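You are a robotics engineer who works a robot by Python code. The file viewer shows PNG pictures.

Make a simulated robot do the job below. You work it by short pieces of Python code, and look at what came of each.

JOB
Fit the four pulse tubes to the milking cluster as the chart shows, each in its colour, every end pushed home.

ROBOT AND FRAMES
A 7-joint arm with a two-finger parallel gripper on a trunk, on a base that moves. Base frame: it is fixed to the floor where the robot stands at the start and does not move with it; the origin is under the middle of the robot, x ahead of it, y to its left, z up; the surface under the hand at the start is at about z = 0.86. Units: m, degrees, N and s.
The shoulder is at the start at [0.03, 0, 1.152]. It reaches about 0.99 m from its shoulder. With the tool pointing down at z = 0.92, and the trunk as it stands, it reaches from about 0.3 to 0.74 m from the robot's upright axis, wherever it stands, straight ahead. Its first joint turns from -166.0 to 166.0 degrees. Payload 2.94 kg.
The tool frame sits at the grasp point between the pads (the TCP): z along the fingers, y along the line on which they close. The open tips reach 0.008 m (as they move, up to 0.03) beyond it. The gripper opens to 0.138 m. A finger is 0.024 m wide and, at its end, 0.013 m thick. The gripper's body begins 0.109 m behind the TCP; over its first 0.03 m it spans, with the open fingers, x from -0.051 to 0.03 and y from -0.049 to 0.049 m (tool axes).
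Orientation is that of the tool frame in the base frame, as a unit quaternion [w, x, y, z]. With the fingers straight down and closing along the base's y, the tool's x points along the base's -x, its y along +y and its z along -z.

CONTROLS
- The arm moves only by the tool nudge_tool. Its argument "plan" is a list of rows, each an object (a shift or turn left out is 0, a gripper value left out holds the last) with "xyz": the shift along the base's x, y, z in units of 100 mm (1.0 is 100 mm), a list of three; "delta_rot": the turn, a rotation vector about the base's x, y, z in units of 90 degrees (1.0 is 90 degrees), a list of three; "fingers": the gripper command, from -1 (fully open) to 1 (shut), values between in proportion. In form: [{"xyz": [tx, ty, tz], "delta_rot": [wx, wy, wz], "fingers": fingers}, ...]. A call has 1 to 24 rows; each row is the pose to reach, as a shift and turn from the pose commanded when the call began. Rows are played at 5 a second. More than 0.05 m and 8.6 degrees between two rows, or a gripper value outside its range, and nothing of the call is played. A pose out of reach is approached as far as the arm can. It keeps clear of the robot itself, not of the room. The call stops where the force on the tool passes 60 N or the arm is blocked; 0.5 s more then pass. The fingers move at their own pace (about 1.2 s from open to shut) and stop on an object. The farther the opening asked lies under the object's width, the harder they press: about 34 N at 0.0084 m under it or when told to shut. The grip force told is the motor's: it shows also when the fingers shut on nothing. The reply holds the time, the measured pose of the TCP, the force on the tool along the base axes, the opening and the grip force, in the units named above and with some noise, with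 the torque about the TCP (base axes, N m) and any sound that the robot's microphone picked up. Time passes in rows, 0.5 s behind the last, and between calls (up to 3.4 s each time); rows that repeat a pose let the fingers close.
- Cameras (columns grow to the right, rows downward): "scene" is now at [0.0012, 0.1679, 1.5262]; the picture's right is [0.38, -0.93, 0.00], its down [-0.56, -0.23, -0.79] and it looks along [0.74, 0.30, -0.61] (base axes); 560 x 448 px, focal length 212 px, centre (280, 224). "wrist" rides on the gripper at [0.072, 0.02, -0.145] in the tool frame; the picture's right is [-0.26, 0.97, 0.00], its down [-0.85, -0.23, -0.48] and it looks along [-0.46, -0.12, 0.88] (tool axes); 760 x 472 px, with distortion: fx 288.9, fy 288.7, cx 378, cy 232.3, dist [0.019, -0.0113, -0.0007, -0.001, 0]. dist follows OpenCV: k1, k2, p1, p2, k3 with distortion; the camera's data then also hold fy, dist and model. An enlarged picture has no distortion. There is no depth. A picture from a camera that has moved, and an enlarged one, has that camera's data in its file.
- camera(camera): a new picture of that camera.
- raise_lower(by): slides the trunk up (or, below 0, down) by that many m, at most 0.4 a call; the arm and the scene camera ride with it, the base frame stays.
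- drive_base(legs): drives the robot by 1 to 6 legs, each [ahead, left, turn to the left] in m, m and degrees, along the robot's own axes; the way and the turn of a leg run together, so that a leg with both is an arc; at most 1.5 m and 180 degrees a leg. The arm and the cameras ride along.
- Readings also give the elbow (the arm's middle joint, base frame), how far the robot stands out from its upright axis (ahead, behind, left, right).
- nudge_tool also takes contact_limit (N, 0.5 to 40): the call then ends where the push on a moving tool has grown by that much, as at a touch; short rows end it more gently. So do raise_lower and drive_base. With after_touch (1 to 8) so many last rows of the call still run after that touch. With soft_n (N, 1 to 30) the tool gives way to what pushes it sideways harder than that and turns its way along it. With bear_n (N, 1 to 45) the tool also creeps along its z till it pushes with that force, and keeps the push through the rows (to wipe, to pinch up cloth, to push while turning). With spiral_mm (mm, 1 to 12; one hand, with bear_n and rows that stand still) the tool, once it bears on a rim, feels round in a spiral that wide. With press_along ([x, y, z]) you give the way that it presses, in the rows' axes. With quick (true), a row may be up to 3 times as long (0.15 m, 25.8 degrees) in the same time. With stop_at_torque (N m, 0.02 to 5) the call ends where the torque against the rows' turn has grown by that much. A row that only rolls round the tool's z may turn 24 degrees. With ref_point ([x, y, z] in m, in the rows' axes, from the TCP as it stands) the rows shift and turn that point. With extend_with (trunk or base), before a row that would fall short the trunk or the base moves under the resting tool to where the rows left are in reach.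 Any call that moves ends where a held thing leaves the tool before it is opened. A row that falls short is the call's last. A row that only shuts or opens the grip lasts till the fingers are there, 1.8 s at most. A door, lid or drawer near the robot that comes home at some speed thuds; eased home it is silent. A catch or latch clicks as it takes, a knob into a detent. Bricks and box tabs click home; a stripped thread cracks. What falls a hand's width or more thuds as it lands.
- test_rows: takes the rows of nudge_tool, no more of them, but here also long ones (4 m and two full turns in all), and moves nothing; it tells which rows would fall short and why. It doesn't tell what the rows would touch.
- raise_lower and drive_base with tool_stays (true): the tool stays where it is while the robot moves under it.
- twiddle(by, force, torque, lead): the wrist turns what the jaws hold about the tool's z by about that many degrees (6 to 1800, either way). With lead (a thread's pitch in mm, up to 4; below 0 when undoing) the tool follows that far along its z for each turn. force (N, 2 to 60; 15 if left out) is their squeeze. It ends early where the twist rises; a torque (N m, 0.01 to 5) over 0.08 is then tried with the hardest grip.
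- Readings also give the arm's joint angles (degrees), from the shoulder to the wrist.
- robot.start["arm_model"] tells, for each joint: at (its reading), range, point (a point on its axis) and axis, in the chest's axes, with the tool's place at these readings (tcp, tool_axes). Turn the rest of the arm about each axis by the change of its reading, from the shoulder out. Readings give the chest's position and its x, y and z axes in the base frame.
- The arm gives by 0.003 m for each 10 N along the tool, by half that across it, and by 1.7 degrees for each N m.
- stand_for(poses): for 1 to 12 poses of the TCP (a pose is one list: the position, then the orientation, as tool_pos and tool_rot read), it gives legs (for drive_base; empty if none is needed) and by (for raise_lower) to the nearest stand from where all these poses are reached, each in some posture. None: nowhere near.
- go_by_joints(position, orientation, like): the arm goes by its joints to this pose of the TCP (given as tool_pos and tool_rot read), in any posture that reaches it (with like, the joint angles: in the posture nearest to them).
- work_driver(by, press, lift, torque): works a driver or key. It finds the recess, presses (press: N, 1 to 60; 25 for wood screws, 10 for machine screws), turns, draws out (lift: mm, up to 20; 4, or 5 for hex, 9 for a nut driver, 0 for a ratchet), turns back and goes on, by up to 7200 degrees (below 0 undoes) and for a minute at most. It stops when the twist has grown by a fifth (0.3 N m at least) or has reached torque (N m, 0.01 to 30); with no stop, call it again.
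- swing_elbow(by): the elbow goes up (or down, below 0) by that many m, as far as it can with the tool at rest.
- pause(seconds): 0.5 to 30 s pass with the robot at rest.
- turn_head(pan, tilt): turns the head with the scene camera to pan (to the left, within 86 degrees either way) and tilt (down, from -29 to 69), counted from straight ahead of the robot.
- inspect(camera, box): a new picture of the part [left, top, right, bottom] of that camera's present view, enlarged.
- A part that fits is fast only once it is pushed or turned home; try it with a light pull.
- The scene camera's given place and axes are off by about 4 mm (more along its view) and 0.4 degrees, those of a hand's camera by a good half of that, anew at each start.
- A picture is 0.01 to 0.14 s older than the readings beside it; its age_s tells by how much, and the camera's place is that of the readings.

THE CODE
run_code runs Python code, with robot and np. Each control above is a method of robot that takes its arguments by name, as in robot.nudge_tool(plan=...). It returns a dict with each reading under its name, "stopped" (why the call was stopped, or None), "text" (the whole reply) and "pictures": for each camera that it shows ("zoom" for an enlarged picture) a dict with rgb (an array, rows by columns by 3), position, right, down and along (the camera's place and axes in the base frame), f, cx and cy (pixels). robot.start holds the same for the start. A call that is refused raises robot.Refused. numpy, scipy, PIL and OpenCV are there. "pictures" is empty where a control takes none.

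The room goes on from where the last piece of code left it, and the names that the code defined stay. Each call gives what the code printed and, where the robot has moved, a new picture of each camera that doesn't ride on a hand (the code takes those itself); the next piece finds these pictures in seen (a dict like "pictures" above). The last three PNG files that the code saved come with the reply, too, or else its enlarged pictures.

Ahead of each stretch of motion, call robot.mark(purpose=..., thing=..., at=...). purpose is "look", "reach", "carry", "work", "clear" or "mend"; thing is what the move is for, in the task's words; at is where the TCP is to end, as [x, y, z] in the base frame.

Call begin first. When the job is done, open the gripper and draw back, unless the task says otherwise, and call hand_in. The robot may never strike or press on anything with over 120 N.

Request:
begin()

```text
The code runs in /workdir/runs/start0.
time: 0.0
tool_pos: [0.3926, 0.1803, 1.3405]
tool_rot: [0.0, 0.0, 1.0, 0.0]
wrist_force: [0.9, 0.8, -0.1]
ft_torque: [-0.01, 0.0, 0.01]
opening: 0.1381
gripper_force: 0.0
joint angles: [-50.3, 6.3, -27.3, 72.4, 2.9, 101.9, 23.7]
elbow: [0.088, 0.0452, 1.5059]
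trunk travel left (down, up): [-0.372, 0.082]
robot x, y, heading: [-0.0018, -0.0016, -0.0]
stands out: [0.444, 0.283, 0.283, 0.283]
chest position: [0.0007, 0.0007, 1.1522]
chest axes: [[1.0, 0.0, 0.0], [0.0, 1.0, 0.0], [0.0, 0.0, 1.0]]
head pan, tilt: [22.0, 37.5]
at 0 s; pictures: scene
```

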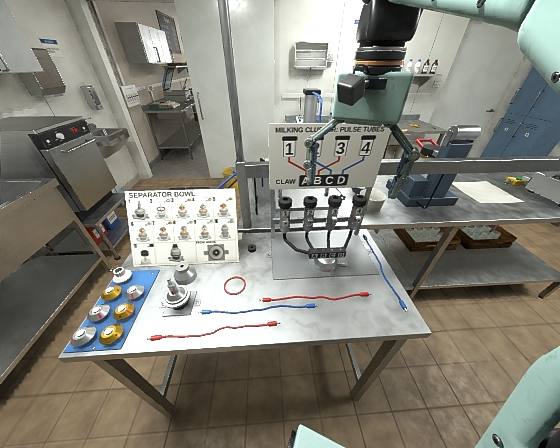

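```python
print(robot.start.keys())
print(robot.start['arm_model'])
p=robot.start['pictures']['scene']
print({k:v for k,v in p.items() if k!='rgb'})
from PIL import Image
r=robot.inspect(camera='scene',box=[260,110,400,200]); z1=r['pictures']['zoom']; Image.fromarray(z1['rgb']).save('a.png'); print({k:v for k,v in z1.items() if k!='rgb'}, z1['rgb'].shape)
r=robot.inspect(camera='scene',box=[265,185,390,285]); z2=r['pictures']['zoom']; Image.fromarray(z2['rgb']).save('b.png')
r=robot.camera(camera='wrist'); w0=r['pictures']['wrist']; Image.fromarray(w0['rgb']).save('c.png'); print({k:v for k,v in w0.items() if k!='rgb'})
```

```text
dict_keys(['stopped', 'text', 'time', 'tool_pos', 'tool_rot', 'wrist_force', 'ft_torque', 'opening', 'gripper_force', 'joint angles', 'elbow', 'trunk travel left (down, up)', 'robot x, y, heading', 'stands out', 'chest position', 'chest axes', 'head pan, tilt', 'pictures', 'arm_model'])
{'at': [-50.26, 6.29, -27.25, 72.42, 2.92, 101.94, 23.74], 'range': [[-164.0, 164.0], [-84.0, 118.0], [-147.0, 147.0], [2.0, 147.0], [-164.0, 164.0], [-115.0, 115.0], [-172.0, 172.0]], 'point': [[0.03, 0.0, -0.14], [0.03, 0.0, 0.0], [0.0376, 0.0091, 0.1073], [0.0866, 0.0436, 0.3545], [0.1797, 0.0865, 0.4111], [0.3928, 0.1803, 0.4605], [0.3928, 0.1803, 0.3905]], 'axis': [[0.0, 0.0, -1.0], [-0.769, 0.6393, 0.0], [0.0701, 0.0843, 0.994], [-0.3927, 0.9183, -0.0502], [0.8953, 0.3942, 0.2073], [-0.4029, 0.9153, -0.0004], [0.0006, -0.0002, -1.0]], 'slides': [False, False, False, False, False, False, False], 'tcp': [0.3929, 0.1803, 0.1885], 'tool_axes': [[-1.0, -0.0003, -0.0006], [-0.0003, 1.0, -0.0002], [0.0006, -0.0002, -1.0]]}
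{'position': array([1.2000e-03, 1.6790e-01, 1.5262e+00]), 'right': array([ 0.3753, -0.9269,  0.    ]), 'down': array([-0.5644, -0.2285, -0.7932]), 'along': array([ 0.7352,  0.2977, -0.6089]), 'f': 211.6, 'cx': 280.0, 'cy': 224.0, 'age_s': 0.016}
{'position': array([1.2000e-03, 1.6790e-01, 1.5262e+00]), 'right': array([ 0.3753, -0.9269,  0.    ]), 'down': array([-0.5644, -0.2285, -0.7932]), 'along': array([ 0.7352,  0.2977, -0.6089]), 'f': 846.2, 'cx': 80.0, 'cy': 500.0, 'age_s': 0.016} (448, 560, 3)
{'position': array([0.3211, 0.1986, 1.4858]), 'right': array([0.2605, 0.9655, 0.0011]), 'down': array([ 0.849 , -0.2296,  0.4758]), 'along': array([ 0.4597, -0.123 , -0.8795]), 'f': 288.9, 'cx': 378.0, 'cy': 232.3, 'fy': 288.7, 'dist': array([ 0.019 , -0.0113, -0.0007, -0.001 ,  0.    ]), 'model': 'radial', 'age_s': 0.023}
at 0 s; pictures: a.png, b.png, c.png
```

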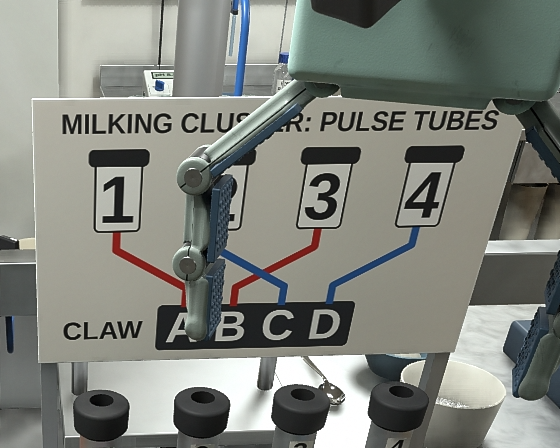

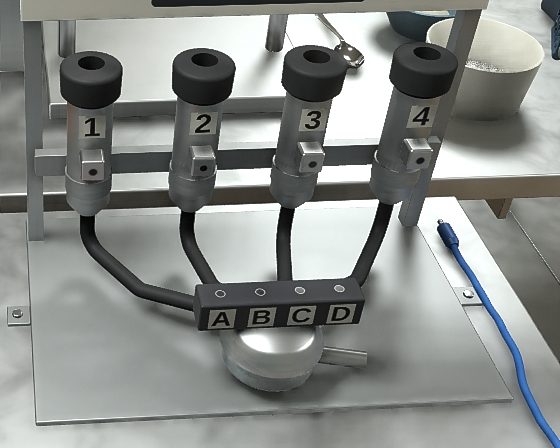

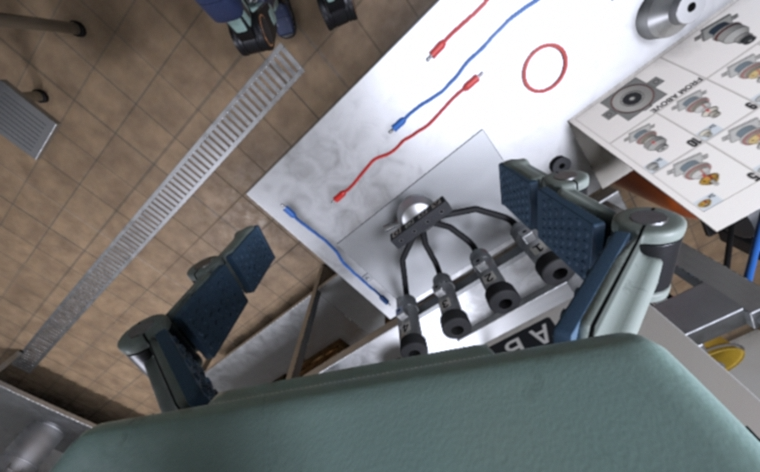

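```python
import cv2
from scipy.spatial.transform import Rotation as Rot
def zoom(cam,box,name=None):
    r=robot.inspect(camera=cam,box=list(box)); z=r['pictures']['zoom']
    if name: Image.fromarray(z['rgb']).save(name)
    return z
def ray(p,uv):
    u,v=uv
    if 'dist' in p and p.get('dist') is not None:
        K=np.array([[p['f'],0,p['cx']],[0,p.get('fy',p['f']),p['cy']],[0,0,1]])
        x,y=cv2.undistortPoints(np.array([[[u,v]]],float),K,np.array(p['dist']))[0,0]
    else:
        x=(u-p['cx'])/p['f']; y=(v-p['cy'])/p.get('fy',p['f'])
    d=np.array(p['along'])+x*np.array(p['right'])+y*np.array(p['down'])
    return np.array(p['position']),d/np.linalg.norm(d)
def onz(p,uv,z):
    o,d=ray(p,uv); return o+d*(z-o[2])/d[2]
def tri(*obs):
    A=np.zeros((3,3));b=np.zeros(3);rs=[]
    for p,uv in obs:
        o,d=ray(p,uv); M=np.eye(3)-np.outer(d,d); A+=M;b+=M@o; rs.append((o,d,M))
    X=np.linalg.solve(A,b)
    return X,[round(float(np.linalg.norm(M@(X-o))),4) for o,d,M in rs]
def proj(p,X):
    d=np.array(X)-p['position']; c=np.array([d@p['right'],d@p['down'],d@p['along']])
    if 'dist' in p and p.get('dist') is not None:
        K=np.array([[p['f'],0,p['cx']],[0,p.get('fy',p['f']),p['cy']],[0,0,1]])
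        return cv2.projectPoints(c[None],np.zeros(3),np.zeros(3),K,np.array(p['dist']))[0][0,0]
    return np.array([p['cx']+p['f']*c[0]/c[2],p['cy']+p.get('fy',p['f'])*c[1]/c[2]])
np.set_printoptions(precision=4,suppress=True)
s1=zoom('scene',[275,195,370,271],'a.png')
w1=zoom('wrist',[380,185,470,255],'b.png')
w2=zoom('wrist',[385,215,575,360],'c.png')
for z in (s1,w1,w2): print({k:v for k,v in z.items() if k!='rgb'}, z['rgb'].shape)
```

```text
{'position': array([0.0012, 0.1679, 1.5262]), 'right': array([ 0.3753, -0.9269,  0.    ]), 'down': array([-0.5644, -0.2285, -0.7932]), 'along': array([ 0.7352,  0.2977, -0.6089]), 'f': 1247.1, 'cx': 29.5, 'cy': 170.9, 'age_s': 0.016} (448, 560, 3)
{'position': array([0.3211, 0.1986, 1.4858]), 'right': array([0.2605, 0.9655, 0.0011]), 'down': array([ 0.849 , -0.2296,  0.4758]), 'along': array([ 0.4597, -0.123 , -0.8795]), 'f': 1950.5, 'cx': 62.7, 'cy': 319.3, 'age_s': 0.023} (473, 760, 3)
{'position': array([0.3211, 0.1986, 1.4858]), 'right': array([0.2605, 0.9655, 0.0011]), 'down': array([ 0.849 , -0.2296,  0.4758]), 'along': array([ 0.4597, -0.123 , -0.8795]), 'f': 943.0, 'cx': 48.4, 'cy': 56.4, 'age_s': 0.023} (473, 760, 3)
at 0 s; pictures: a.png, b.png, c.png
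```

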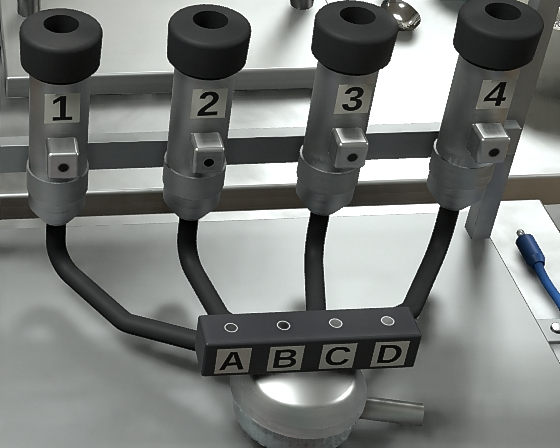

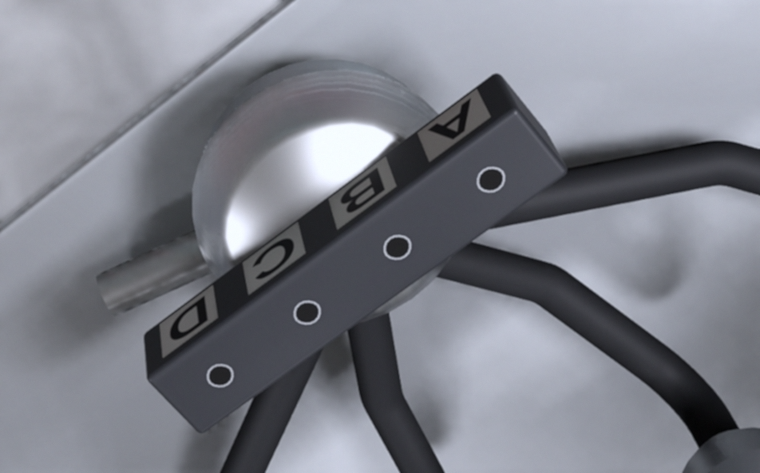

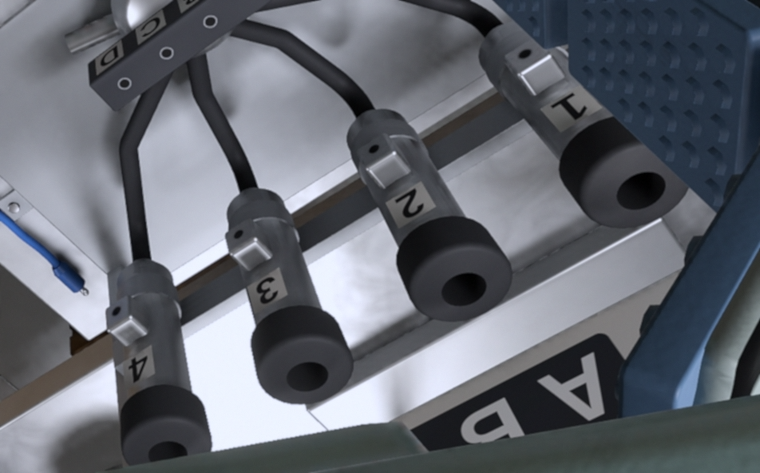

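```python
S={}
for k,a,b in zip('ABCD',[(231.5,327.5),(283.5,325.3),(335.5,323),(387.5,320.7)],[(490.5,179.5),(397.5,247),(307,312.5),(219.7,375.6)]):
    S[k],e=tri((s1,a),(w1,b)); print(k,S[k],e)
for k,a,b in zip('1234',[(63.5,167.5),(207.7,162.3),(352.3,157.3),(495,152.3)],[(525.5,53.5),(373.5,149),(238.5,234.3),(116.3,310.8)]):
    S[k],e=tri((s1,a),(w2,b)); print(k,S[k],e)
s2=zoom('scene',[140,275,290,365],'a.png')
s3=zoom('scene',[250,260,380,350],'b.png')
s4=zoom('scene',[340,225,450,320],'c.png')
```

```text
A [0.5861 0.2618 0.9548] [0.002, 0.002]
B [0.6009 0.231  0.9547] [0.0021, 0.0021]
C [0.6156 0.2    0.955 ] [0.0022, 0.0022]
D [0.6302 0.169  0.9554] [0.0023, 0.0023]
1 [0.644  0.4012 1.0035] [0.0018, 0.0018]
2 [0.6882 0.3099 1.003 ] [0.0026, 0.0026]
3 [0.7309 0.2181 1.0042] [0.0023, 0.0023]
4 [0.7723 0.1268 1.0059] [0.002, 0.002]
at 0 s; pictures: a.png, b.png, c.png
```

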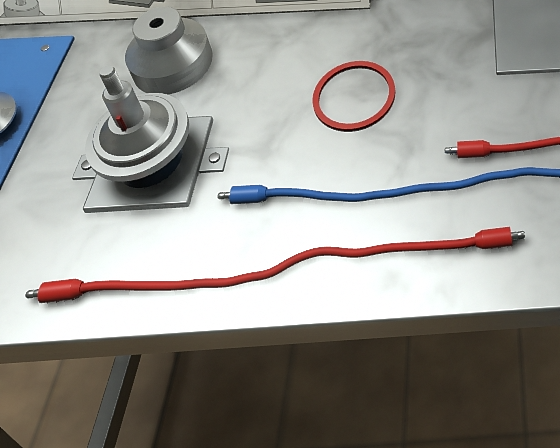

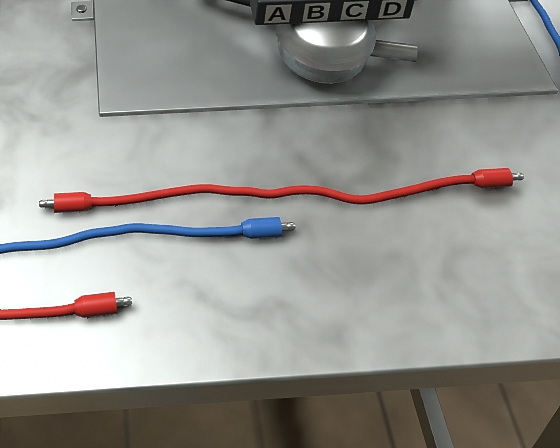

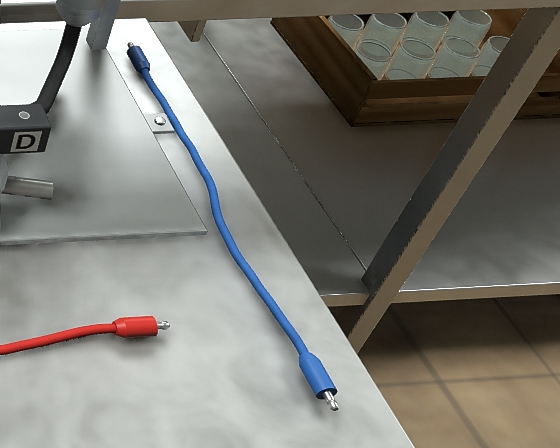

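```python
w3=zoom('wrist',[375,30,505,140],'a.png')
w4=zoom('wrist',[270,170,390,250],'b.png')
w5=zoom('wrist',[310,240,420,320],'c.png')
```

```text
at 0 s; pictures: a.png, b.png, c.png
```

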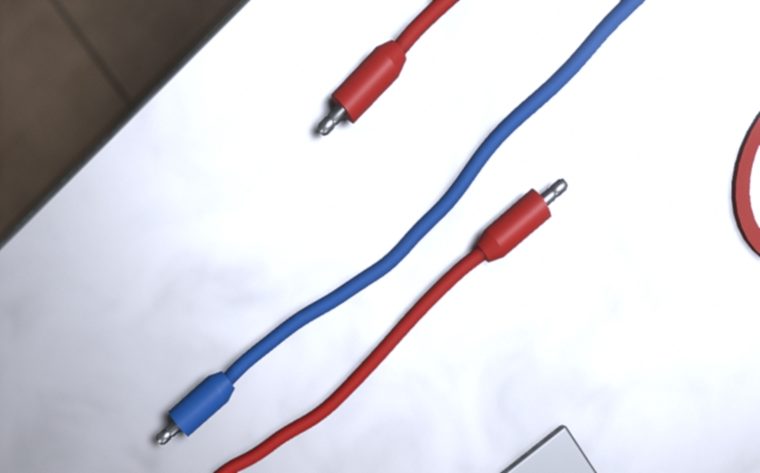

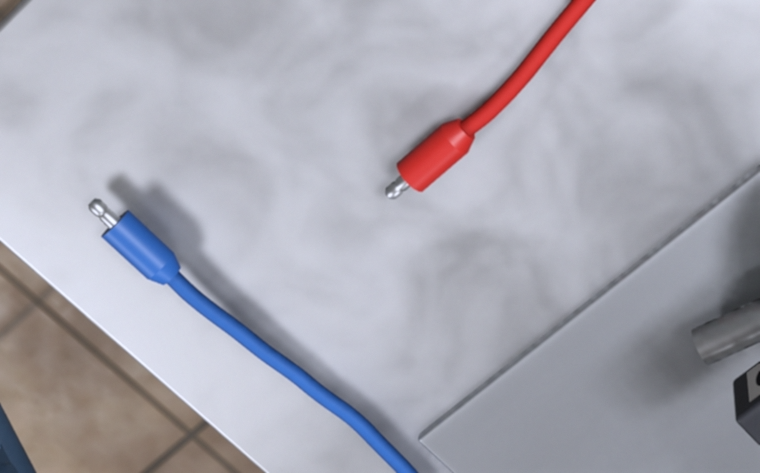

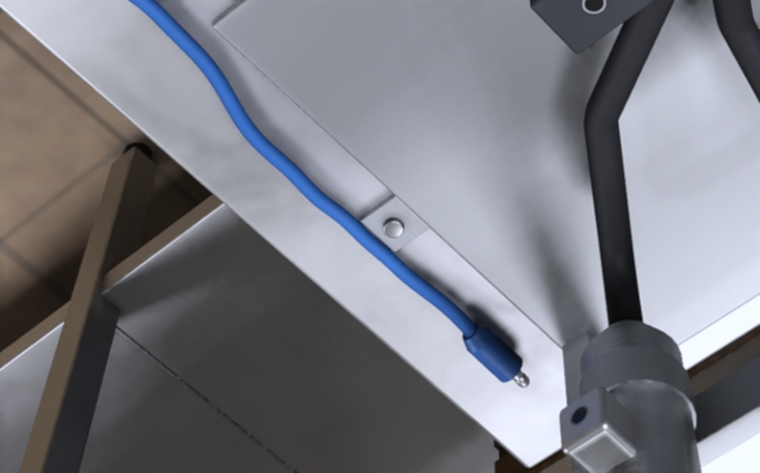

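```python
P={}
def T(n,*o):
    X,e=tri(*o); P[n]=X; print(n,X,e); return X
# R1: far red (near the plate); R2: near red; B1: middle blue; B2: right blue
T('R1L_tip',(s3,(39,204)),(w3,(565,181)))
T('R1L_face',(s3,(54.5,203.5)),(w3,(541,203)))
T('R1L_back',(s3,(92,201.5)),(w3,(482,254)))
T('R1R_tip',(s3,(524,176.5)),(w4,(388,196)))
T('R1R_face',(s3,(511.5,177)),(w4,(409,177)))
T('R1R_back',(s3,(474,179)),(w4,(467,128)))
T('B1R_tip',(s3,(296,226.5)),(w3,(158,442)))
T('B1R_face',(s3,(281.5,227)),(w3,(178,423.5)))
T('B1R_back',(s3,(242,229.5)),(w3,(229,378)))
T('R2R_tip',(s3,(132,301.5)),(w3,(319,133)))
T('R2R_face',(s3,(116.5,302.5)),(w3,(343,109)))
T('R2R_back',(s3,(75,307.5)),(w3,(401,46)))
T('B2N_tip',(s4,(337,410)),(w4,(92,201)))
T('B2N_face',(s4,(326.5,392)),(w4,(115,224)))
T('B2N_back',(s4,(304,353)),(w4,(173,277)))
T('B2F_tip',(s4,(130,43)),(w5,(527,386)))
T('B2F_back',(s4,(145,70)),(w5,(470,333)))
T('plateFR',(s4,(206,231)),(w5,(214,23)))
T('plateFL',(s3,(99,113)),(w3,(564,426)))
for n,uv in dict(R2L_tip=(26,294.5),R2L_face=(39,293),R2L_back=(82,288),B1L_tip=(218,195.5),B1L_face=(231,195),B1L_back=(267,192)).items():
    P[n]=onz(s2,uv,0.868); print(n,P[n])
for k in ['R1L','R1R','B1R','R2R','B2N','R2L','B1L']:
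    print(k,np.linalg.norm(P[k+'_tip']-P[k+'_face']),np.linalg.norm(P[k+'_back']-P[k+'_face']))
for a,b in [('R1L','R1R'),('B1L','B1R'),('R2L','R2R'),('B2N','B2F')]:
    print(a,np.linalg.norm(P[a+'_tip']-P[b+'_tip']))
```

```text
R1L_tip [0.3683 0.3938 0.8612] [0.0021, 0.0021]
R1L_face [0.3742 0.3829 0.8598] [0.0019, 0.0019]
R1L_back [0.3877 0.3554 0.8594] [0.0019, 0.0019]
R1R_tip [0.5441 0.0291 0.862 ] [0.002, 0.002]
R1R_face [0.5383 0.0396 0.8634] [0.0015, 0.0015]
R1R_back [0.5252 0.068  0.8627] [0.0018, 0.0018]
B1R_tip [0.428  0.1952 0.8607] [0.0018, 0.0018]
B1R_face [0.422  0.206  0.8624] [0.0014, 0.0014]
B1R_back [0.4087 0.2342 0.8615] [0.0019, 0.0019]
R2R_tip [0.3224 0.2935 0.8598] [0.0021, 0.0021]
R2R_face [0.3164 0.3042 0.8617] [0.0015, 0.0015]
R2R_back [0.3006 0.3309 0.8635] [0.0013, 0.0013]
B2N_tip [ 0.5155 -0.0843  0.8624] [0.0017, 0.0017]
B2N_face [ 0.5258 -0.0776  0.8654] [0.0023, 0.0023]
B2N_back [ 0.5524 -0.0635  0.8676] [0.0025, 0.0025]
B2F_tip [0.8851 0.085  0.8593] [0.0029, 0.0029]
B2F_back [0.8432 0.0678 0.8626] [0.0031, 0.0031]
plateFR [0.6516 0.0058 0.8617] [0.0024, 0.0024]
plateFL [0.472  0.3851 0.8582] [0.0027, 0.0027]
R2L_tip [0.1232 0.6469 0.868 ]
R2L_face [0.128  0.6382 0.868 ]
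R2L_back [0.1439 0.6092 0.868 ]
B1L_tip [0.2495 0.5598 0.868 ]
B1L_face [0.2542 0.5494 0.868 ]
B1L_back [0.2685 0.5216 0.868 ]
R1L 0.012431761771833482 0.030657018572677473
R1R 0.012009248041901474 0.03130858750119653
B1R 0.012494429441478458 0.031207416949585093
R2R 0.01233758772275328 0.03115798925626073
B2N 0.01264310276842396 0.030205178404967788
R2L 0.009925858911249164 0.03302822416300135
B1L 0.01139427289951603 0.03132560882527691
R1L 0.40483451652051117
B1L 0.40605297346087865
R2L 0.4056916711462652
B2N 0.40652737069457195
at 0 s; pictures: none, as the robot has not moved
```

```python
g1=zoom('scene',[290,50,450,210],'a.png')
g2=zoom('wrist',[480,140,660,300],'b.png')
g3=zoom('wrist',[150,210,310,370],'c.png')
th=np.radians(25.3)
U=np.array([np.sin(th),-np.cos(th),0]);V=np.array([np.cos(th),np.sin(th),0]);Z=np.array([0,0,1.])
def t_(X): return np.array([X@U,X@V,X[2]])
def b_(u,v,z): return u*U+v*V+z*Z
for k in S: print(k,t_(S[k]))
for k in P: print(k,t_(P[k]))
p0=robot.start['pictures']['scene']
for uv in [(59,356),(431,333),(368,230)]: print('table',t_(onz(p0,uv,0.856)))
for a,b in [((61,22),(641,190)),((209,19),(463,289)),((356,16),(306,376))]:
    X,e=tri((s1,a),(w2,b)); print('cup top',t_(X),e)
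```

```text
A [0.0138 0.6417 0.9548]
B [0.048  0.642  0.9547]
C [0.0822 0.6421 0.955 ]
D [0.1165 0.642  0.9554]
1 [-0.0874  0.7537  1.0035]
2 [0.014  0.7547 1.003 ]
3 [0.1152 0.754  1.0042]
4 [0.2154 0.7525 1.0059]
R1L_tip [-0.1986  0.5012  0.8612]
R1L_face [-0.1863  0.502   0.8598]
R1L_back [-0.1556  0.5024  0.8594]
R1R_tip [0.2062 0.5044 0.862 ]
R1R_face [0.1943 0.5036 0.8634]
R1R_back [0.163  0.5039 0.8627]
B1R_tip [0.0064 0.4703 0.8607]
B1R_face [-0.0059  0.4696  0.8624]
B1R_back [-0.0371  0.4696  0.8615]
R2R_tip [-0.1276  0.4169  0.8598]
R2R_face [-0.1398  0.4161  0.8617]
R2R_back [-0.1707  0.4132  0.8635]
B2N_tip [0.2965 0.4301 0.8624]
B2N_face [0.2949 0.4422 0.8654]
B2N_back [0.2935 0.4723 0.8676]
B2F_tip [0.3014 0.8365 0.8593]
B2F_back [0.2991 0.7913 0.8626]
plateFR [0.2732 0.5916 0.8617]
plateFL [-0.1465  0.5913  0.8582]
R2L_tip [-0.5322  0.3878  0.868 ]
R2L_face [-0.5223  0.3884  0.868 ]
R2L_back [-0.4893  0.3904  0.868 ]
B1L_tip [-0.3995  0.4648  0.868 ]
B1L_face [-0.3881  0.4646  0.868 ]
B1L_back [-0.3568  0.4657  0.868 ]
table [-0.7702  0.3595  0.856 ]
table [0.3359 0.3615 0.856 ]
table [0.3362 0.87   0.856 ]
cup top [-0.0874  0.7925  1.096 ] [0.0021, 0.0021]
cup top [0.0139 0.7956 1.0934] [0.0026, 0.0026]
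cup top [0.115  0.7951 1.0934] [0.0029, 0.0029]
at 0 s; pictures: a.png, b.png, c.png
```

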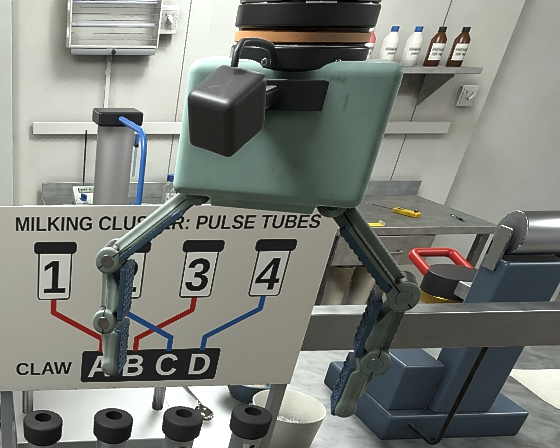

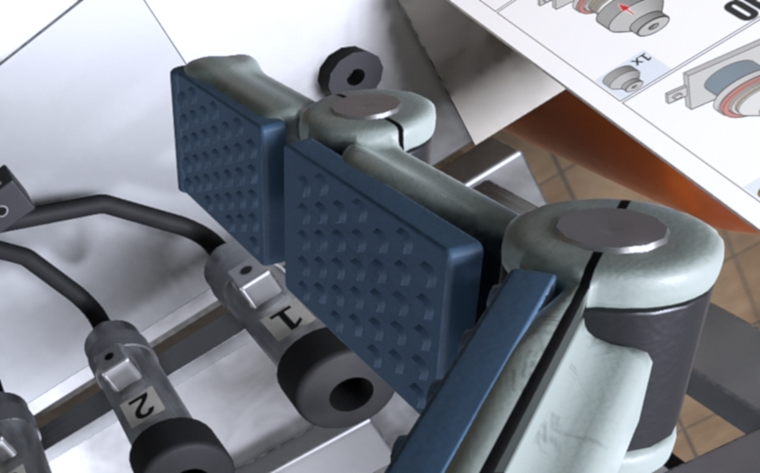

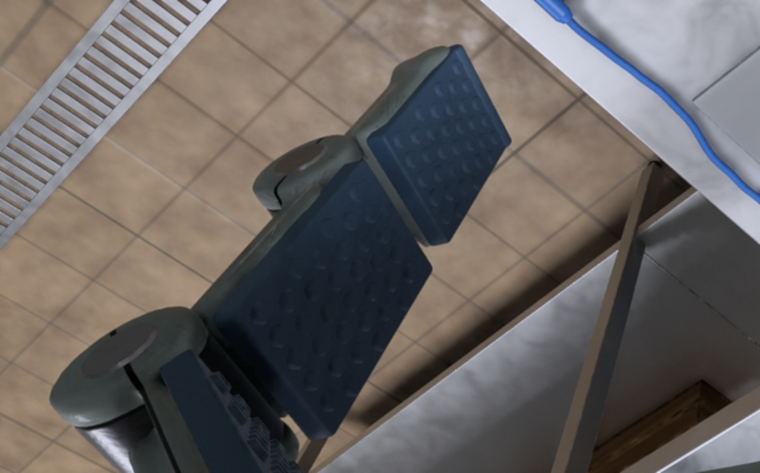

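```python
def q2R(q): return Rot.from_quat([q[1],q[2],q[3],q[0]]).as_matrix()
def R2q(R): x,y,z,w=Rot.from_matrix(R).as_quat(); return [float(w),float(x),float(y),float(z)]
r=robot.camera(camera='wrist'); print(r.keys()); print(r['text'])
tp=np.array(robot.start['tool_pos']); tR=q2R(robot.start['tool_rot'])
def onplane(p,uv,P0,n):
    o,d=ray(p,uv); return o+d*((P0-o)@n)/(d@n)
for nm,p,uvs,y in [('+y',g2,[(171,70),(180,189),(262,126),(266,263),(286,148),(288,282),(447,252),(428,408)],0.069),('-y',g3,[(462,45),(511,142),(380,135),(447,243),(362,160),(432,268),(222,322),(330,435)],-0.069)]:
    for uv in uvs:
        X=onplane(p,uv,tp+tR[:,1]*y,tR[:,1]); print(nm,uv,tR.T@(X-tp))
X,e=tri((g2,(365,104)),(g1,(106,322)));print('knuckle distal',tR.T@(X-tp),e)
X,e=tri((g2,(612,229)),(g1,(108,263)));print('knuckle mid',tR.T@(X-tp),e)
X,e=tri((g3,(297,158)),(g1,(372,364)));print('knuckle distal',tR.T@(X-tp),e)
X,e=tri((g3,(122,350)),(g1,(402,297)));print('knuckle mid',tR.T@(X-tp),e)
AM=robot.start['arm_model']
q0=np.array(AM['at']);JP=np.array(AM['point']);JA=np.array(AM['axis']);JA/=np.linalg.norm(JA,axis=1)[:,None];JR=np.array(AM['range'])
def fk(q,full=False):
    R=np.eye(3);t=np.zeros(3);pts=[];axs=[]
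    for i in range(7):
        pts.append(R@JP[i]+t);axs.append(R@JA[i])
        Ri=Rot.from_rotvec(JA[i]*np.radians(q[i]-q0[i])).as_matrix()
        t=t+R@(JP[i]-Ri@JP[i]);R=R@Ri
    p=R@np.array(AM['tcp'])+t; Rt=R@np.array(AM['tool_axes']).T
    return (p,Rt,np.array(pts),np.array(axs)) if full else (p,Rt)
print(fk(np.zeros(7),True))
for uv in [(33,99),(38,362),(479,349)]: print('chart',t_(onplane(z1,uv,b_(0,0.83,0),V)))
print('post foot',t_(onz(s1,(478,238),0.86)))
```

```text
dict_keys(['stopped', 'text', 'taken', 'pictures'])
taken
+y (171, 70) [0.0158 0.069  0.005 ]
+y (180, 189) [-0.0077  0.069   0.0047]
+y (262, 126) [ 0.0173  0.069  -0.03  ]
+y (266, 263) [-0.005   0.069  -0.0303]
+y (286, 148) [ 0.0166  0.069  -0.0369]
+y (288, 282) [-0.0045  0.069  -0.0372]
+y (447, 252) [ 0.0178  0.069  -0.0697]
+y (428, 408) [-0.0027  0.069  -0.069 ]
-y (462, 45) [ 0.0153 -0.069   0.0058]
-y (511, 142) [-0.0081 -0.069   0.0052]
-y (380, 135) [ 0.0168 -0.069  -0.029 ]
-y (447, 243) [-0.0066 -0.069  -0.0287]
-y (362, 160) [ 0.0164 -0.069  -0.0356]
-y (432, 268) [-0.0065 -0.069  -0.0352]
-y (222, 322) [ 0.0174 -0.069  -0.0704]
-y (330, 435) [-0.0056 -0.069  -0.0687]
knuckle distal [ 0.0176  0.0823 -0.0317] [0.0003, 0.0003]
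knuckle mid [ 0.0161  0.0847 -0.0697] [0.0002, 0.0002]
knuckle distal [ 0.0181 -0.0805 -0.0318] [0.0011, 0.0011]
knuckle mid [ 0.0171 -0.082  -0.071 ] [0.0003, 0.0003]
(array([0.0301, 0.    , 0.982 ]), array([[ 1., -0.,  0.],
       [ 0.,  1., -0.],
       [-0.,  0.,  1.]]), array([[ 0.03  ,  0.    , -0.14  ],
       [ 0.03  ,  0.    ,  0.    ],
       [ 0.03  , -0.    ,  0.108 ],
       [ 0.0642,  0.    ,  0.36  ],
       [ 0.0301, -0.    ,  0.472 ],
       [ 0.03  , -0.    ,  0.71  ],
       [ 0.0301, -0.    ,  0.78  ]]), array([[ 0.    ,  0.    , -1.    ],
       [-0.    ,  1.    ,  0.    ],
       [ 0.0001, -0.    ,  1.    ],
       [-0.    ,  1.    , -0.    ],
       [ 0.0001,  0.    ,  1.    ],
       [-0.    ,  1.    ,  0.    ],
       [ 0.    , -0.    ,  1.    ]]))
chart [-0.1471  0.83    1.3633]
chart [-0.1503  0.83    1.12  ]
chart [0.3011 0.83   1.1211]
post foot [0.26   0.8282 0.86  ]
at 0 s; pictures: none, as the robot has not moved
```

```python
from scipy.optimize import least_squares
from scipy.spatial.transform import Slerp
def nrm(v): v=np.array(v,float); return v/np.linalg.norm(v)
def Rg(d,n,al,s):
    # plug axis d, approach direction n (perp to d), lean al towards the tip, s=+1: tip on camera side
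    d=nrm(d); n=nrm(n-(n@d)*d); a=np.radians(al)
    z=np.cos(a)*n+np.sin(a)*d; x=s*(np.cos(a)*d-np.sin(a)*n); return np.column_stack([x,np.cross(z,x),z])
def hd(az): a=np.radians(az); return np.cos(a)*V-np.sin(a)*U   # az>0: to the left of V
def ik(p,R,chest=np.array([0,0,1.152]),qi=None,n=6):
    best=None;rng=np.random.default_rng(0)
    mid=JR.mean(1);half=(JR[:,1]-JR[:,0])/2
    for k in range(n):
        q=np.clip((q0 if qi is None else qi)+(rng.normal(size=7)*40 if k else 0),JR[:,0]+1,JR[:,1]-1)
        def f(q):
            pp,RR=fk(q); return np.r_[(pp+chest-p)*100,Rot.from_matrix(RR@R.T).as_rotvec()*30,0.1*((q-mid)/half)**3]
        s=least_squares(f,q,bounds=(JR[:,0],JR[:,1]),max_nfev=60)
        if best is None or s.cost<best.cost: best=s
    return np.round(best.x),round(float(np.linalg.norm(best.fun[:6])),2)
def plan_row(p,R,p0,R0,f=None):
    d={'xyz':[float(x) for x in (p-p0)*10],'delta_rot':[float(x) for x in Rot.from_matrix(R@R0.T).as_rotvec()/(np.pi/2)]}
    if f is not None: d['fingers']=float(f)
    return d
poses={}
poses['pickR1R']=(b_(0.18,0.504,0.865),Rg(U,-Z,42,1))
poses['pickR2R']=(b_(-0.155,0.415,0.865),Rg(U,-Z,42,1))
poses['pickB1R']=(b_(-0.02,0.47,0.865),Rg(U,-Z,42,1))
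poses['pickB2N']=(b_(0.295,0.457,0.865),Rg(-V,-Z,35,1))
for az in (90,60,30):
  for k in 'AD': poses[f'ins{k}{az}']=(S[k]+0.02*Z,Rg(-Z,hd(az),42,1))
for k in '14': poses['ins'+k]=(S[k]-0.015*V,Rg(V,-Z,22,-1))
poses['pickR1L']=(b_(-0.17,0.504,0.865),Rg(-U,-Z,22,-1))
poses['pickR1Lb']=(b_(-0.12,0.504,0.865),Rg(-U-V,-Z,22,-1))
for k,(p,R) in poses.items():
    p=p-0.02*R[:,2]
    print(k,ik(p,R,n=3)); print('   ',robot.test_rows(plan=[plan_row(p,R,tp,tR)])['text'])
```

```text
pickR1R (array([-42.,  48., -17., 106., -47.,  42., -45.]), 0.0)
    every row is in reach
pickR2R (array([-78.,  52., -14.,  94., -21.,  66., -34.]), 0.0)
    every row is in reach
pickB1R (array([-65.,  50., -16., 101., -30.,  55., -40.]), 0.0)
    every row is in reach
pickB2N (array([ -7.,  68., -15.,  55.,  -2.,  90., -28.]), 0.0)
    every row is in reach
insA90 (array([  12.,   65.,   40.,   59.,   10.,   76., -108.]), 0.0)
    every row is in reach
insD90 (array([  15.,   75.,   44.,   38.,    3.,   92., -109.]), 0.0)
    every row is in reach
insA60 (array([ 35.,  64.,  65.,  92., -11.,  38., -74.]), 0.0)
    every row is in reach
insD60 (array([ 42.,  72.,  70.,  81., -20.,  52., -76.]), 0.0)
    every row is in reach
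insA30 (array([ 33.,  47.,  56., 115., -18.,   1., -36.]), 0.0)
    every row is in reach
insD30 (array([-12.,  36., -17., 107., -91., -47.,  54.]), 0.0)
    every row is in reach
ins1 (array([-36.,  44.,  -2.,  69.,  -3.,  44.,  11.]), 0.0)
    every row is in reach
ins4 (array([ -5.,  49.,   3.,  61.,   6.,  49., -22.]), 0.0)
    every row is in reach
pickR1L (array([ -0.,  50.,  45., 106., -21.,  33., -66.]), 0.0)
    every row is in reach
pickR1Lb (array([   1.,   61.,   50.,   88.,  -28.,   61., -108.]), 0.0)
    every row is in reach
at 0 s; pictures: scene
```

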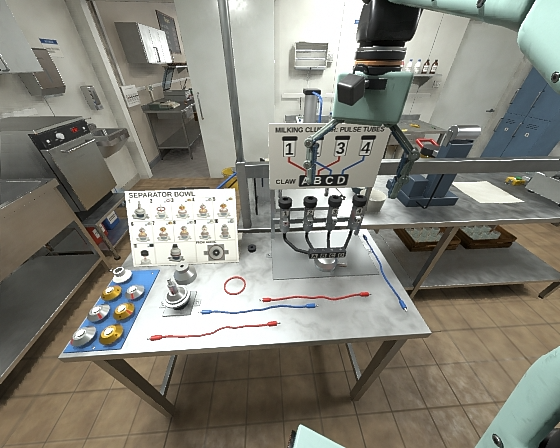

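```python
from scipy.interpolate import PchipInterpolator
from scipy.spatial.transform import RotationSpline
class St: pass
st=St(); st.p=tp.copy(); st.R=tR.copy(); st.f=-1.0; st.mp=tp.copy(); st.mR=tR.copy(); st.r=robot.start
def fo(w): return float(np.clip(1-w/0.069,-1,1))
def rep(r):
    st.r=r; st.mp=np.array(r['tool_pos']); st.mR=q2R(r['tool_rot'])
    print('t',r['time'],'stop',r['stopped'],'| tcp(uvz)',t_(st.mp),'err mm',np.round(t_(st.mp-st.p)*1000,1),'deg',np.round(np.degrees(t_(Rot.from_matrix(st.mR@st.R.T).as_rotvec())),2),
      '| F',np.round(t_(np.array(r['wrist_force'])),1),'open',r['opening'],'grip',r['gripper_force'],'q',r['joint angles'],'chest',r['chest position'][2])
    for l in r['text'].split('\n'):
        if l.split(':')[0] not in robot.start: print('   >',l)
def path(wps,step=0.04,astep=7.5,nmin=2):
    # wps: list of (p,R,f or None); smooth curve from the commanded pose, eased at both ends
    ps=[st.p]+[w[0] for w in wps]; Rs=[st.R]+[w[1] for w in wps]; fs=[st.f]
    for w in wps: fs.append(fs[-1] if len(w)<3 or w[2] is None else w[2])
    s=[0]
    for i in range(1,len(ps)):
        s.append(s[-1]+max(np.linalg.norm(ps[i]-ps[i-1])/step,np.degrees(Rot.from_matrix(Rs[i]@Rs[i-1].T).magnitude())/astep,0.3))
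    s=np.array(s); fp=PchipInterpolator(s,np.array([t_(p) for p in ps])); fr=Slerp(s,Rot.from_matrix(np.array(Rs)))
    ss=np.linspace(0,s[-1],600); pp=fp(ss); rr=fr(ss)
    dl=np.maximum(np.linalg.norm(np.diff(pp,axis=0),axis=1)/step,np.degrees((rr[1:]*rr[:-1].inv()).magnitude())/astep)+1e-9
    L=np.r_[0,np.cumsum(dl)]
    n=max(nmin,int(np.ceil(L[-1]+0.9)))
    w=np.ones(n); 
    if n>2: w[0]=0.6; w[-1]=0.5
    c=np.cumsum(w)/w.sum()*L[-1]; si=np.clip(np.interp(c,L,ss),0,s[-1])
    return [(b_(*fp(x)),fr(x).as_matrix(),float(np.interp(x,s,fs))) for x in si]
def rows_of(seq): return [plan_row(p,R,st.p,st.R,f) for p,R,f in seq]
def play(seq,**kw):
    while seq:
        part,seq=seq[:24],seq[24:]
        r=robot.nudge_tool(plan=rows_of(part),**kw)
        st.p,st.R,st.f=part[-1]
        rep(r)
        if r['stopped'] or 'bear_n' in kw:
            st.p=st.mp.copy()
            if r['stopped']: break
    return r
def test(seq):
    k=max(1,int(np.ceil(len(seq)/24))); s=seq[::-1][::k][::-1]
    print(len(seq),'rows:',robot.test_rows(plan=rows_of(s))['text'])
def mark(pu,th,p): robot.mark(purpose=pu,thing=th,at=[float(x) for x in p])
Rp=Rg(U,-Z,42,1)
pre=b_(0.172,0.504,0.862+0.075)-0.03*Rp[:,2]+0.012*Rp[:,0]
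seq=path([(pre,Rp,fo(0.034))]); test(seq)
mark('reach','red pulse tube (1-A), claw end',pre)
r=play(seq)
def wcam(name=None):
    z=robot.camera(camera='wrist')['pictures']['wrist']
    if name: Image.fromarray(z['rgb']).save(name)
    return z
wa=wcam('a.png')
```

```text
17 rows: every row is in reach
t 3.9 stop None | tcp(uvz) [0.1612 0.5052 0.9646] err mm [ 0.3  1.2 -2.7] deg [-0.06  0.12  0.23] | F [ 0.5 -0.6 -0.4] open 0.0341 grip 0.1 q [-44.0, 37.2, -18.7, 106.8, -42.6, 48.9, -55.0] chest 1.1522
   > joints allow a turn about the tool's z of: [310.0, -130.0]
at 4 s; pictures: scene, a.png
```

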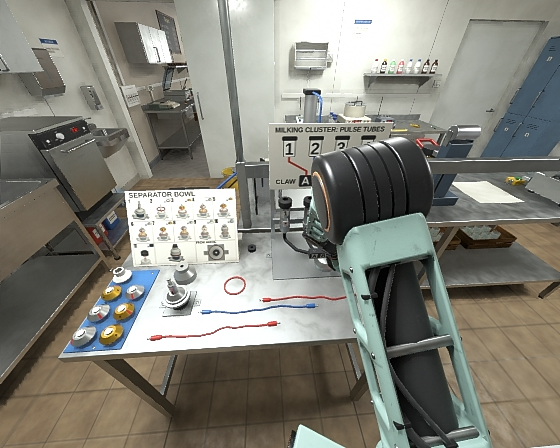

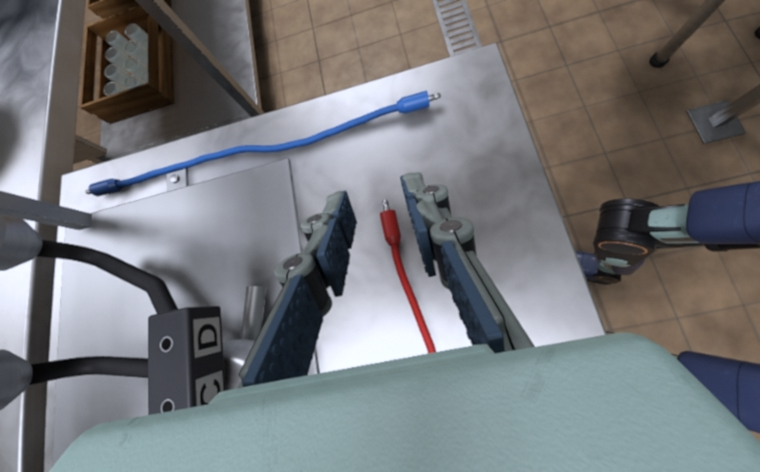

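```python
def cR(p): return np.column_stack([p['right'],p['down'],p['along']])
camT=tR.T@(w0['position']-tp); camR=tR.T@cR(w0); print(camT,camR)
# refine nominal mount with the arm model's start axes
tR0=np.array(AM['tool_axes']).T; camR=tR0.T@cR(w0); camT=np.array([0.072,0.02,-0.145]); print(camR, tR0.T@(w0['position']-tp))
def toolpose(p):
    R=cR(p)@camR.T; return p['position']-R@camT,R
wb1=zoom('wrist',[310,160,470,260],'a.png')
wb2=zoom('wrist',[100,300,280,420],'b.png')
wb3=zoom('wrist',[140,130,310,236],'c.png')
for w in (wa,wb1,wb2,wb3):
    p,R=toolpose(w); print(t_(p-st.p)*1000,np.degrees(Rot.from_matrix(R@st.R.T).as_rotvec()))
```

```text
[ 0.0715  0.0183 -0.1453] [[-0.2605 -0.849  -0.4597]
 [ 0.9655 -0.2296 -0.123 ]
 [-0.0011 -0.4758  0.8795]]
[[-0.2608 -0.8492 -0.4591]
 [ 0.9654 -0.2299 -0.123 ]
 [-0.0011 -0.4752  0.8798]] [ 0.0714  0.0183 -0.1453]
[ 0.8108  1.8737 -3.604 ] [ 0.126  -0.0308  0.1522]
[ 0.8108  1.8737 -3.604 ] [ 0.126  -0.0308  0.1522]
[ 0.8108  1.8737 -3.604 ] [ 0.126  -0.0308  0.1522]
[ 0.8108  1.8737 -3.604 ] [ 0.126  -0.0308  0.1522]
at 4 s; pictures: a.png, b.png, c.png
```

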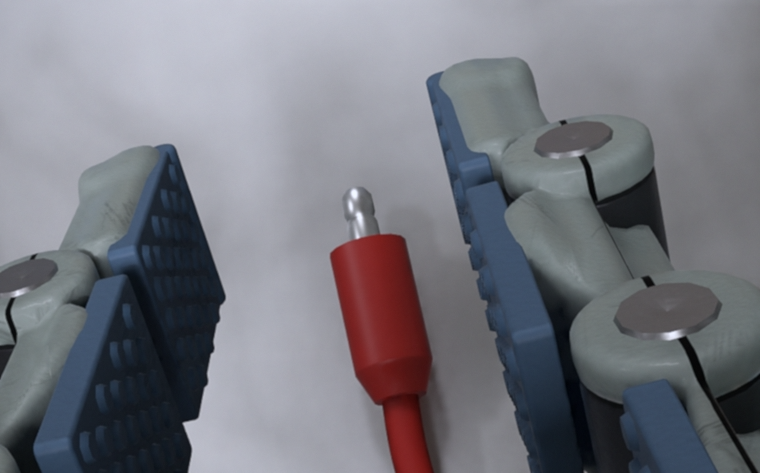

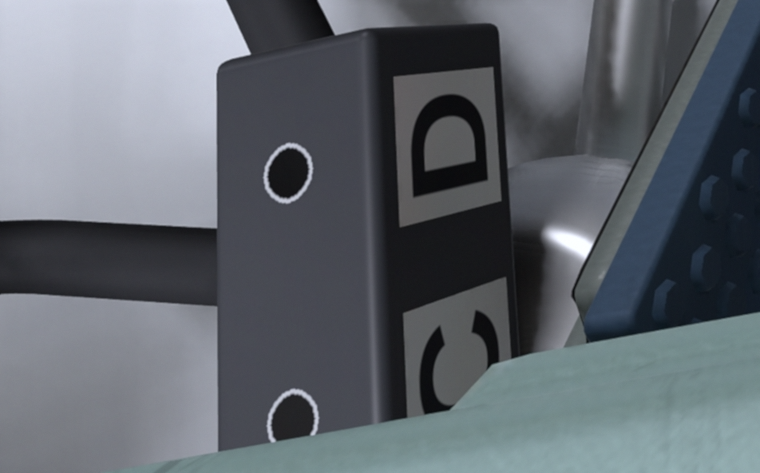

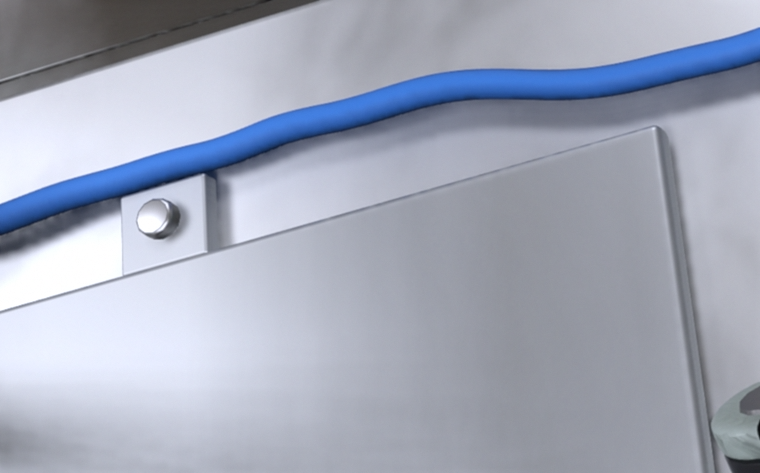

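```python
camT=np.array([0.0718,0.0195,-0.145])
OBS=[]  # (name, cam kind, picture, uv)
def ob(n,k,p,uv,s=1.0): OBS.append((n,k,{a:b for a,b in p.items() if a!='rgb'},np.array(uv,float),s))
for k,a,b in zip('ABCD',[(231.5,327.5),(283.5,325.3),(335.5,323),(387.5,320.7)],[(490.5,179.5),(397.5,247),(307,312.5),(219.7,375.6)]): ob(k,'s',s1,a);ob(k,'w',w1,b)
for k,a,b in zip('1234',[(63.5,167.5),(207.7,162.3),(352.3,157.3),(495,152.3)],[(525.5,53.5),(373.5,149),(238.5,234.3),(116.3,310.8)]): ob(k,'s',s1,a);ob(k,'w',w2,b)
ob('D','w',wb2,(288.3,173));ob('C','w',wb2,(293,420.5))
ob('plateFR','s',s4,(206,231));ob('plateFR','w',w5,(214,23));ob('plateFR','w',wb3,(657,126))
ob('bolt','s',s4,(160.3,120.3));ob('bolt','w',w5,(393,229));ob('bolt','w',wb3,(152.5,216.5))
ob('R1R_ball','s',s3,(520.3,176.5));ob('R1R_ball','w',w4,(393.5,190.5));ob('R1R_ball','w',wb1,(358,203))
ob('R1R_back','s',s3,(474,179),2);ob('R1R_back','w',w4,(467,128),2);ob('R1R_back','w',wb1,(401,398),3)
ob('plateFL','s',s3,(99,113));ob('plateFL','w',w3,(564,426))
ob('R2R_tip','s',s3,(132,301.5),2);ob('R2R_tip','w',w3,(319,133),2)
FOB=[(g2,(171,70),1,1,0.138),(g2,(180,189),-1,1,0.138),(g3,(462,45),1,-1,0.138),(g3,(511,142),-1,-1,0.138),
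     (wb1,(174,145),1,-1,0.034),(wb1,(226,298),-1,-1,0.034),(wb1,(426,77),1,1,0.034)]
CAL={'w':np.zeros(6),'s':np.zeros(6)}
def cor(p,k,c=None):
    c=CAL[k] if c is None else c
    R=cR(p); R2=R@Rot.from_rotvec(c[3:]).as_matrix(); q=dict(p); q['position']=p['position']+R@c[:3]; q['right'],q['down'],q['along']=R2.T; return q
def ang(p,uv,X):
    o,d=ray(p,uv); e=nrm(X-o)-d; return np.array([e@p['right'],e@p['down']]),np.linalg.norm(X-o)
def BA(xfree=True,verbose=True):
    names=sorted({o[0] for o in OBS}); X0=[tri(*[(o[2],o[3]) for o in OBS if o[0]==n])[0] for n in names]
    def f(x):
        c={'w':x[:6],'s':x[6:12]}; fx,z138,z34=x[12:15]; X=dict(zip(names,x[15:].reshape(-1,3))); res=[]
        for n,k,p,uv,s in OBS:
            e,dist=ang(cor(p,k,c[k]),uv,X[n]); res+=list(e/np.hypot(s*1.0/p['f'],0.0003/dist))
        for p,uv,sx,sy,op in FOB:
            t,R=toolpose(p); e,dist=ang(cor(p,'w',c['w']),uv,t+R@np.array([fx+sx*0.0118,sy*op/2,z138 if op>0.1 else z34])); res+=list(e*dist/0.0004)
        res+=list(x[:3]/0.0025)+list(x[3:6]/np.radians(0.25))+list(x[6:9]/0.0045)+list(x[9:12]/np.radians(0.4))+[fx/(0.004 if xfree else 0.0002),(z138-0.008)/0.001]
        return np.array(res)
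    s=least_squares(f,np.r_[np.zeros(13),0.008,0.03,np.ravel(X0)],x_scale=0.001)
    CAL['w']=s.x[:6];CAL['s']=s.x[6:12]; LM=dict(zip(names,s.x[15:].reshape(-1,3)))
    sd=np.sqrt(np.diag(np.linalg.inv(s.jac.T@s.jac)))
    print('cost',s.cost,len(s.fun),'w off(tool) mm',camR@s.x[:3]*1000,np.degrees(s.x[3:6]),'s',s.x[6:9]*1000,np.degrees(s.x[9:12]),'finger',s.x[12:15],sd[12:15])
    if verbose:
        for i,n in enumerate(names): print('  ',n,t_(LM[n]),np.round(sd[15+3*i:18+3*i]*1000,1))
    return LM
LM=BA(True);LM=BA(False)
```

```text
cost 6.098497649381997 96 w off(tool) mm [-3.1774 -1.4786  1.8563] [-0.1814  0.1051  0.042 ] s [3.4345 0.3413 5.4625] [ 0.1986  0.2733 -0.162 ] finger [0.0004 0.0074 0.0284] [0.0007 0.0009 0.0012]
   1 [-0.0822  0.7512  1.0097] [3.  1.7 3.7]
   2 [0.0181 0.7532 1.0084] [3.3 1.2 3.6]
   3 [0.1186 0.7536 1.0086] [3.7 0.9 3.7]
   4 [0.2188 0.7537 1.009 ] [4.3 1.  3.8]
   A [0.018  0.6424 0.9595] [1.7 0.7 3. ]
   B [0.052  0.6429 0.9591] [1.8 0.6 2.9]
   C [0.0863 0.6434 0.9588] [1.  0.6 1.5]
   D [0.1202 0.6434 0.9591] [1.1 0.6 1.7]
   R1R_back [0.1662 0.5069 0.8666] [1.1 0.9 3.8]
   R1R_ball [0.2056 0.5071 0.8664] [0.8 0.9 2.7]
   R2R_tip [-0.1218  0.4203  0.864 ] [1.4 1.4 5.6]
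   bolt [0.2913 0.7253 0.8642] [3. 1. 3.]
   plateFL [-0.1401  0.5924  0.864 ] [1.6 1.4 4.1]
   plateFR [0.2765 0.5939 0.866 ] [2.3 1.4 3.5]
cost 6.268655683463628 96 w off(tool) mm [-3.6957 -1.4993  1.9423] [-0.1261  0.099   0.0434] s [3.4075 0.5768 5.6775] [ 0.1975  0.2712 -0.1585] finger [0.     0.0076 0.0286] [0.0002 0.0008 0.0011]
   1 [-0.0822  0.7514  1.0092] [3.  1.7 3.6]
   2 [0.018  0.7532 1.008 ] [3.3 1.2 3.6]
   3 [0.1185 0.7536 1.0084] [3.7 0.9 3.6]
   4 [0.2186 0.7535 1.0089] [4.2 1.  3.8]
   A [0.018  0.6425 0.959 ] [1.7 0.7 2.9]
   B [0.0519 0.6429 0.9587] [1.8 0.6 2.9]
   C [0.0862 0.6434 0.9585] [1.  0.6 1.5]
   D [0.1201 0.6433 0.9588] [1.1 0.6 1.6]
   R1R_back [0.1661 0.5069 0.8663] [1.1 0.9 3.8]
   R1R_ball [0.2055 0.5071 0.8661] [0.8 0.9 2.6]
   R2R_tip [-0.1219  0.4203  0.8638] [1.4 1.4 5.6]
   bolt [0.2909 0.7248 0.8644] [2.8 0.9 2.9]
   plateFL [-0.1402  0.5924  0.8637] [1.6 1.4 4.1]
   plateFR [0.2762 0.5938 0.8661] [2.2 1.4 3.5]
at 4 s; pictures: none, as the robot has not moved
```

```python
def W(p): return cor(p,'w')
def Sc(p): return cor(p,'s')
ZA=0.8668
a=onz(W(wb1),(331,252),ZA);b=onz(W(wb1),(406,238),ZA);c=onz(W(wb1),(355,373),ZA);d=onz(W(wb1),(432,360),ZA)
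print(t_(a),t_(b),t_(c),t_(d),np.linalg.norm(a-b),np.linalg.norm(c-d))
face=(a+b)/2; dd=nrm(face-(c+d)/2); print(t_(face),t_(dd),np.linalg.norm(face-(c+d)/2), t_(onz(W(wb1),(358,203),ZA)),t_(onz(W(wb1),(356,186),ZA)),t_(onz(W(wb1),(401,398),ZA)))
TIP=0.0287
def grasp_pose(face,d,al,s,back,below=0.0058):
    R=Rg(d,-Z,al,s); n=nrm(-Z+(Z@d)*d)
    return face-back*d+below*n-R@np.array([-s*0.012,0,TIP]),R
dd=nrm(dd+U)
gp,gR=grasp_pose(face,dd,42,1,0.0205); print(t_(gp))
mark('reach','red pulse tube (1-A), claw end',gp)
r=play(path([(gp+0.016*Z,gR,None)],step=0.02))
wc1=zoom('wrist',[310,160,470,300],'a.png');p,R=toolpose(wc1); print(t_(p-st.p)*1000)
```

```text
[0.1968 0.5141 0.8668] [0.196  0.4995 0.8668] [0.1726 0.5144 0.8668] [0.1716 0.4997 0.8668] 0.01464823013442755 0.014652271119192551
[0.1964 0.5068 0.8668] [ 1.     -0.0094  0.    ] 0.02429433727267194 [0.2051 0.5071 0.8668] [0.2086 0.5067 0.8668] [0.1659 0.5069 0.8668]
[0.1656 0.507  0.8904]
t 5.1 stop None | tcp(uvz) [0.1656 0.5054 0.9058] err mm [-0.  -1.5 -0.6] deg [-0.12 -0.07 -0.14] | F [-0.3  0.4  0.8] open 0.0341 grip 0.0 q [-43.5, 45.1, -18.8, 105.7, -43.8, 43.7, -49.7] chest 1.1522
   > joints allow a turn about the tool's z of: [300.0, -130.0]
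[ 0.6387  0.0873 -0.9949]
at 5 s; pictures: scene, a.png
```

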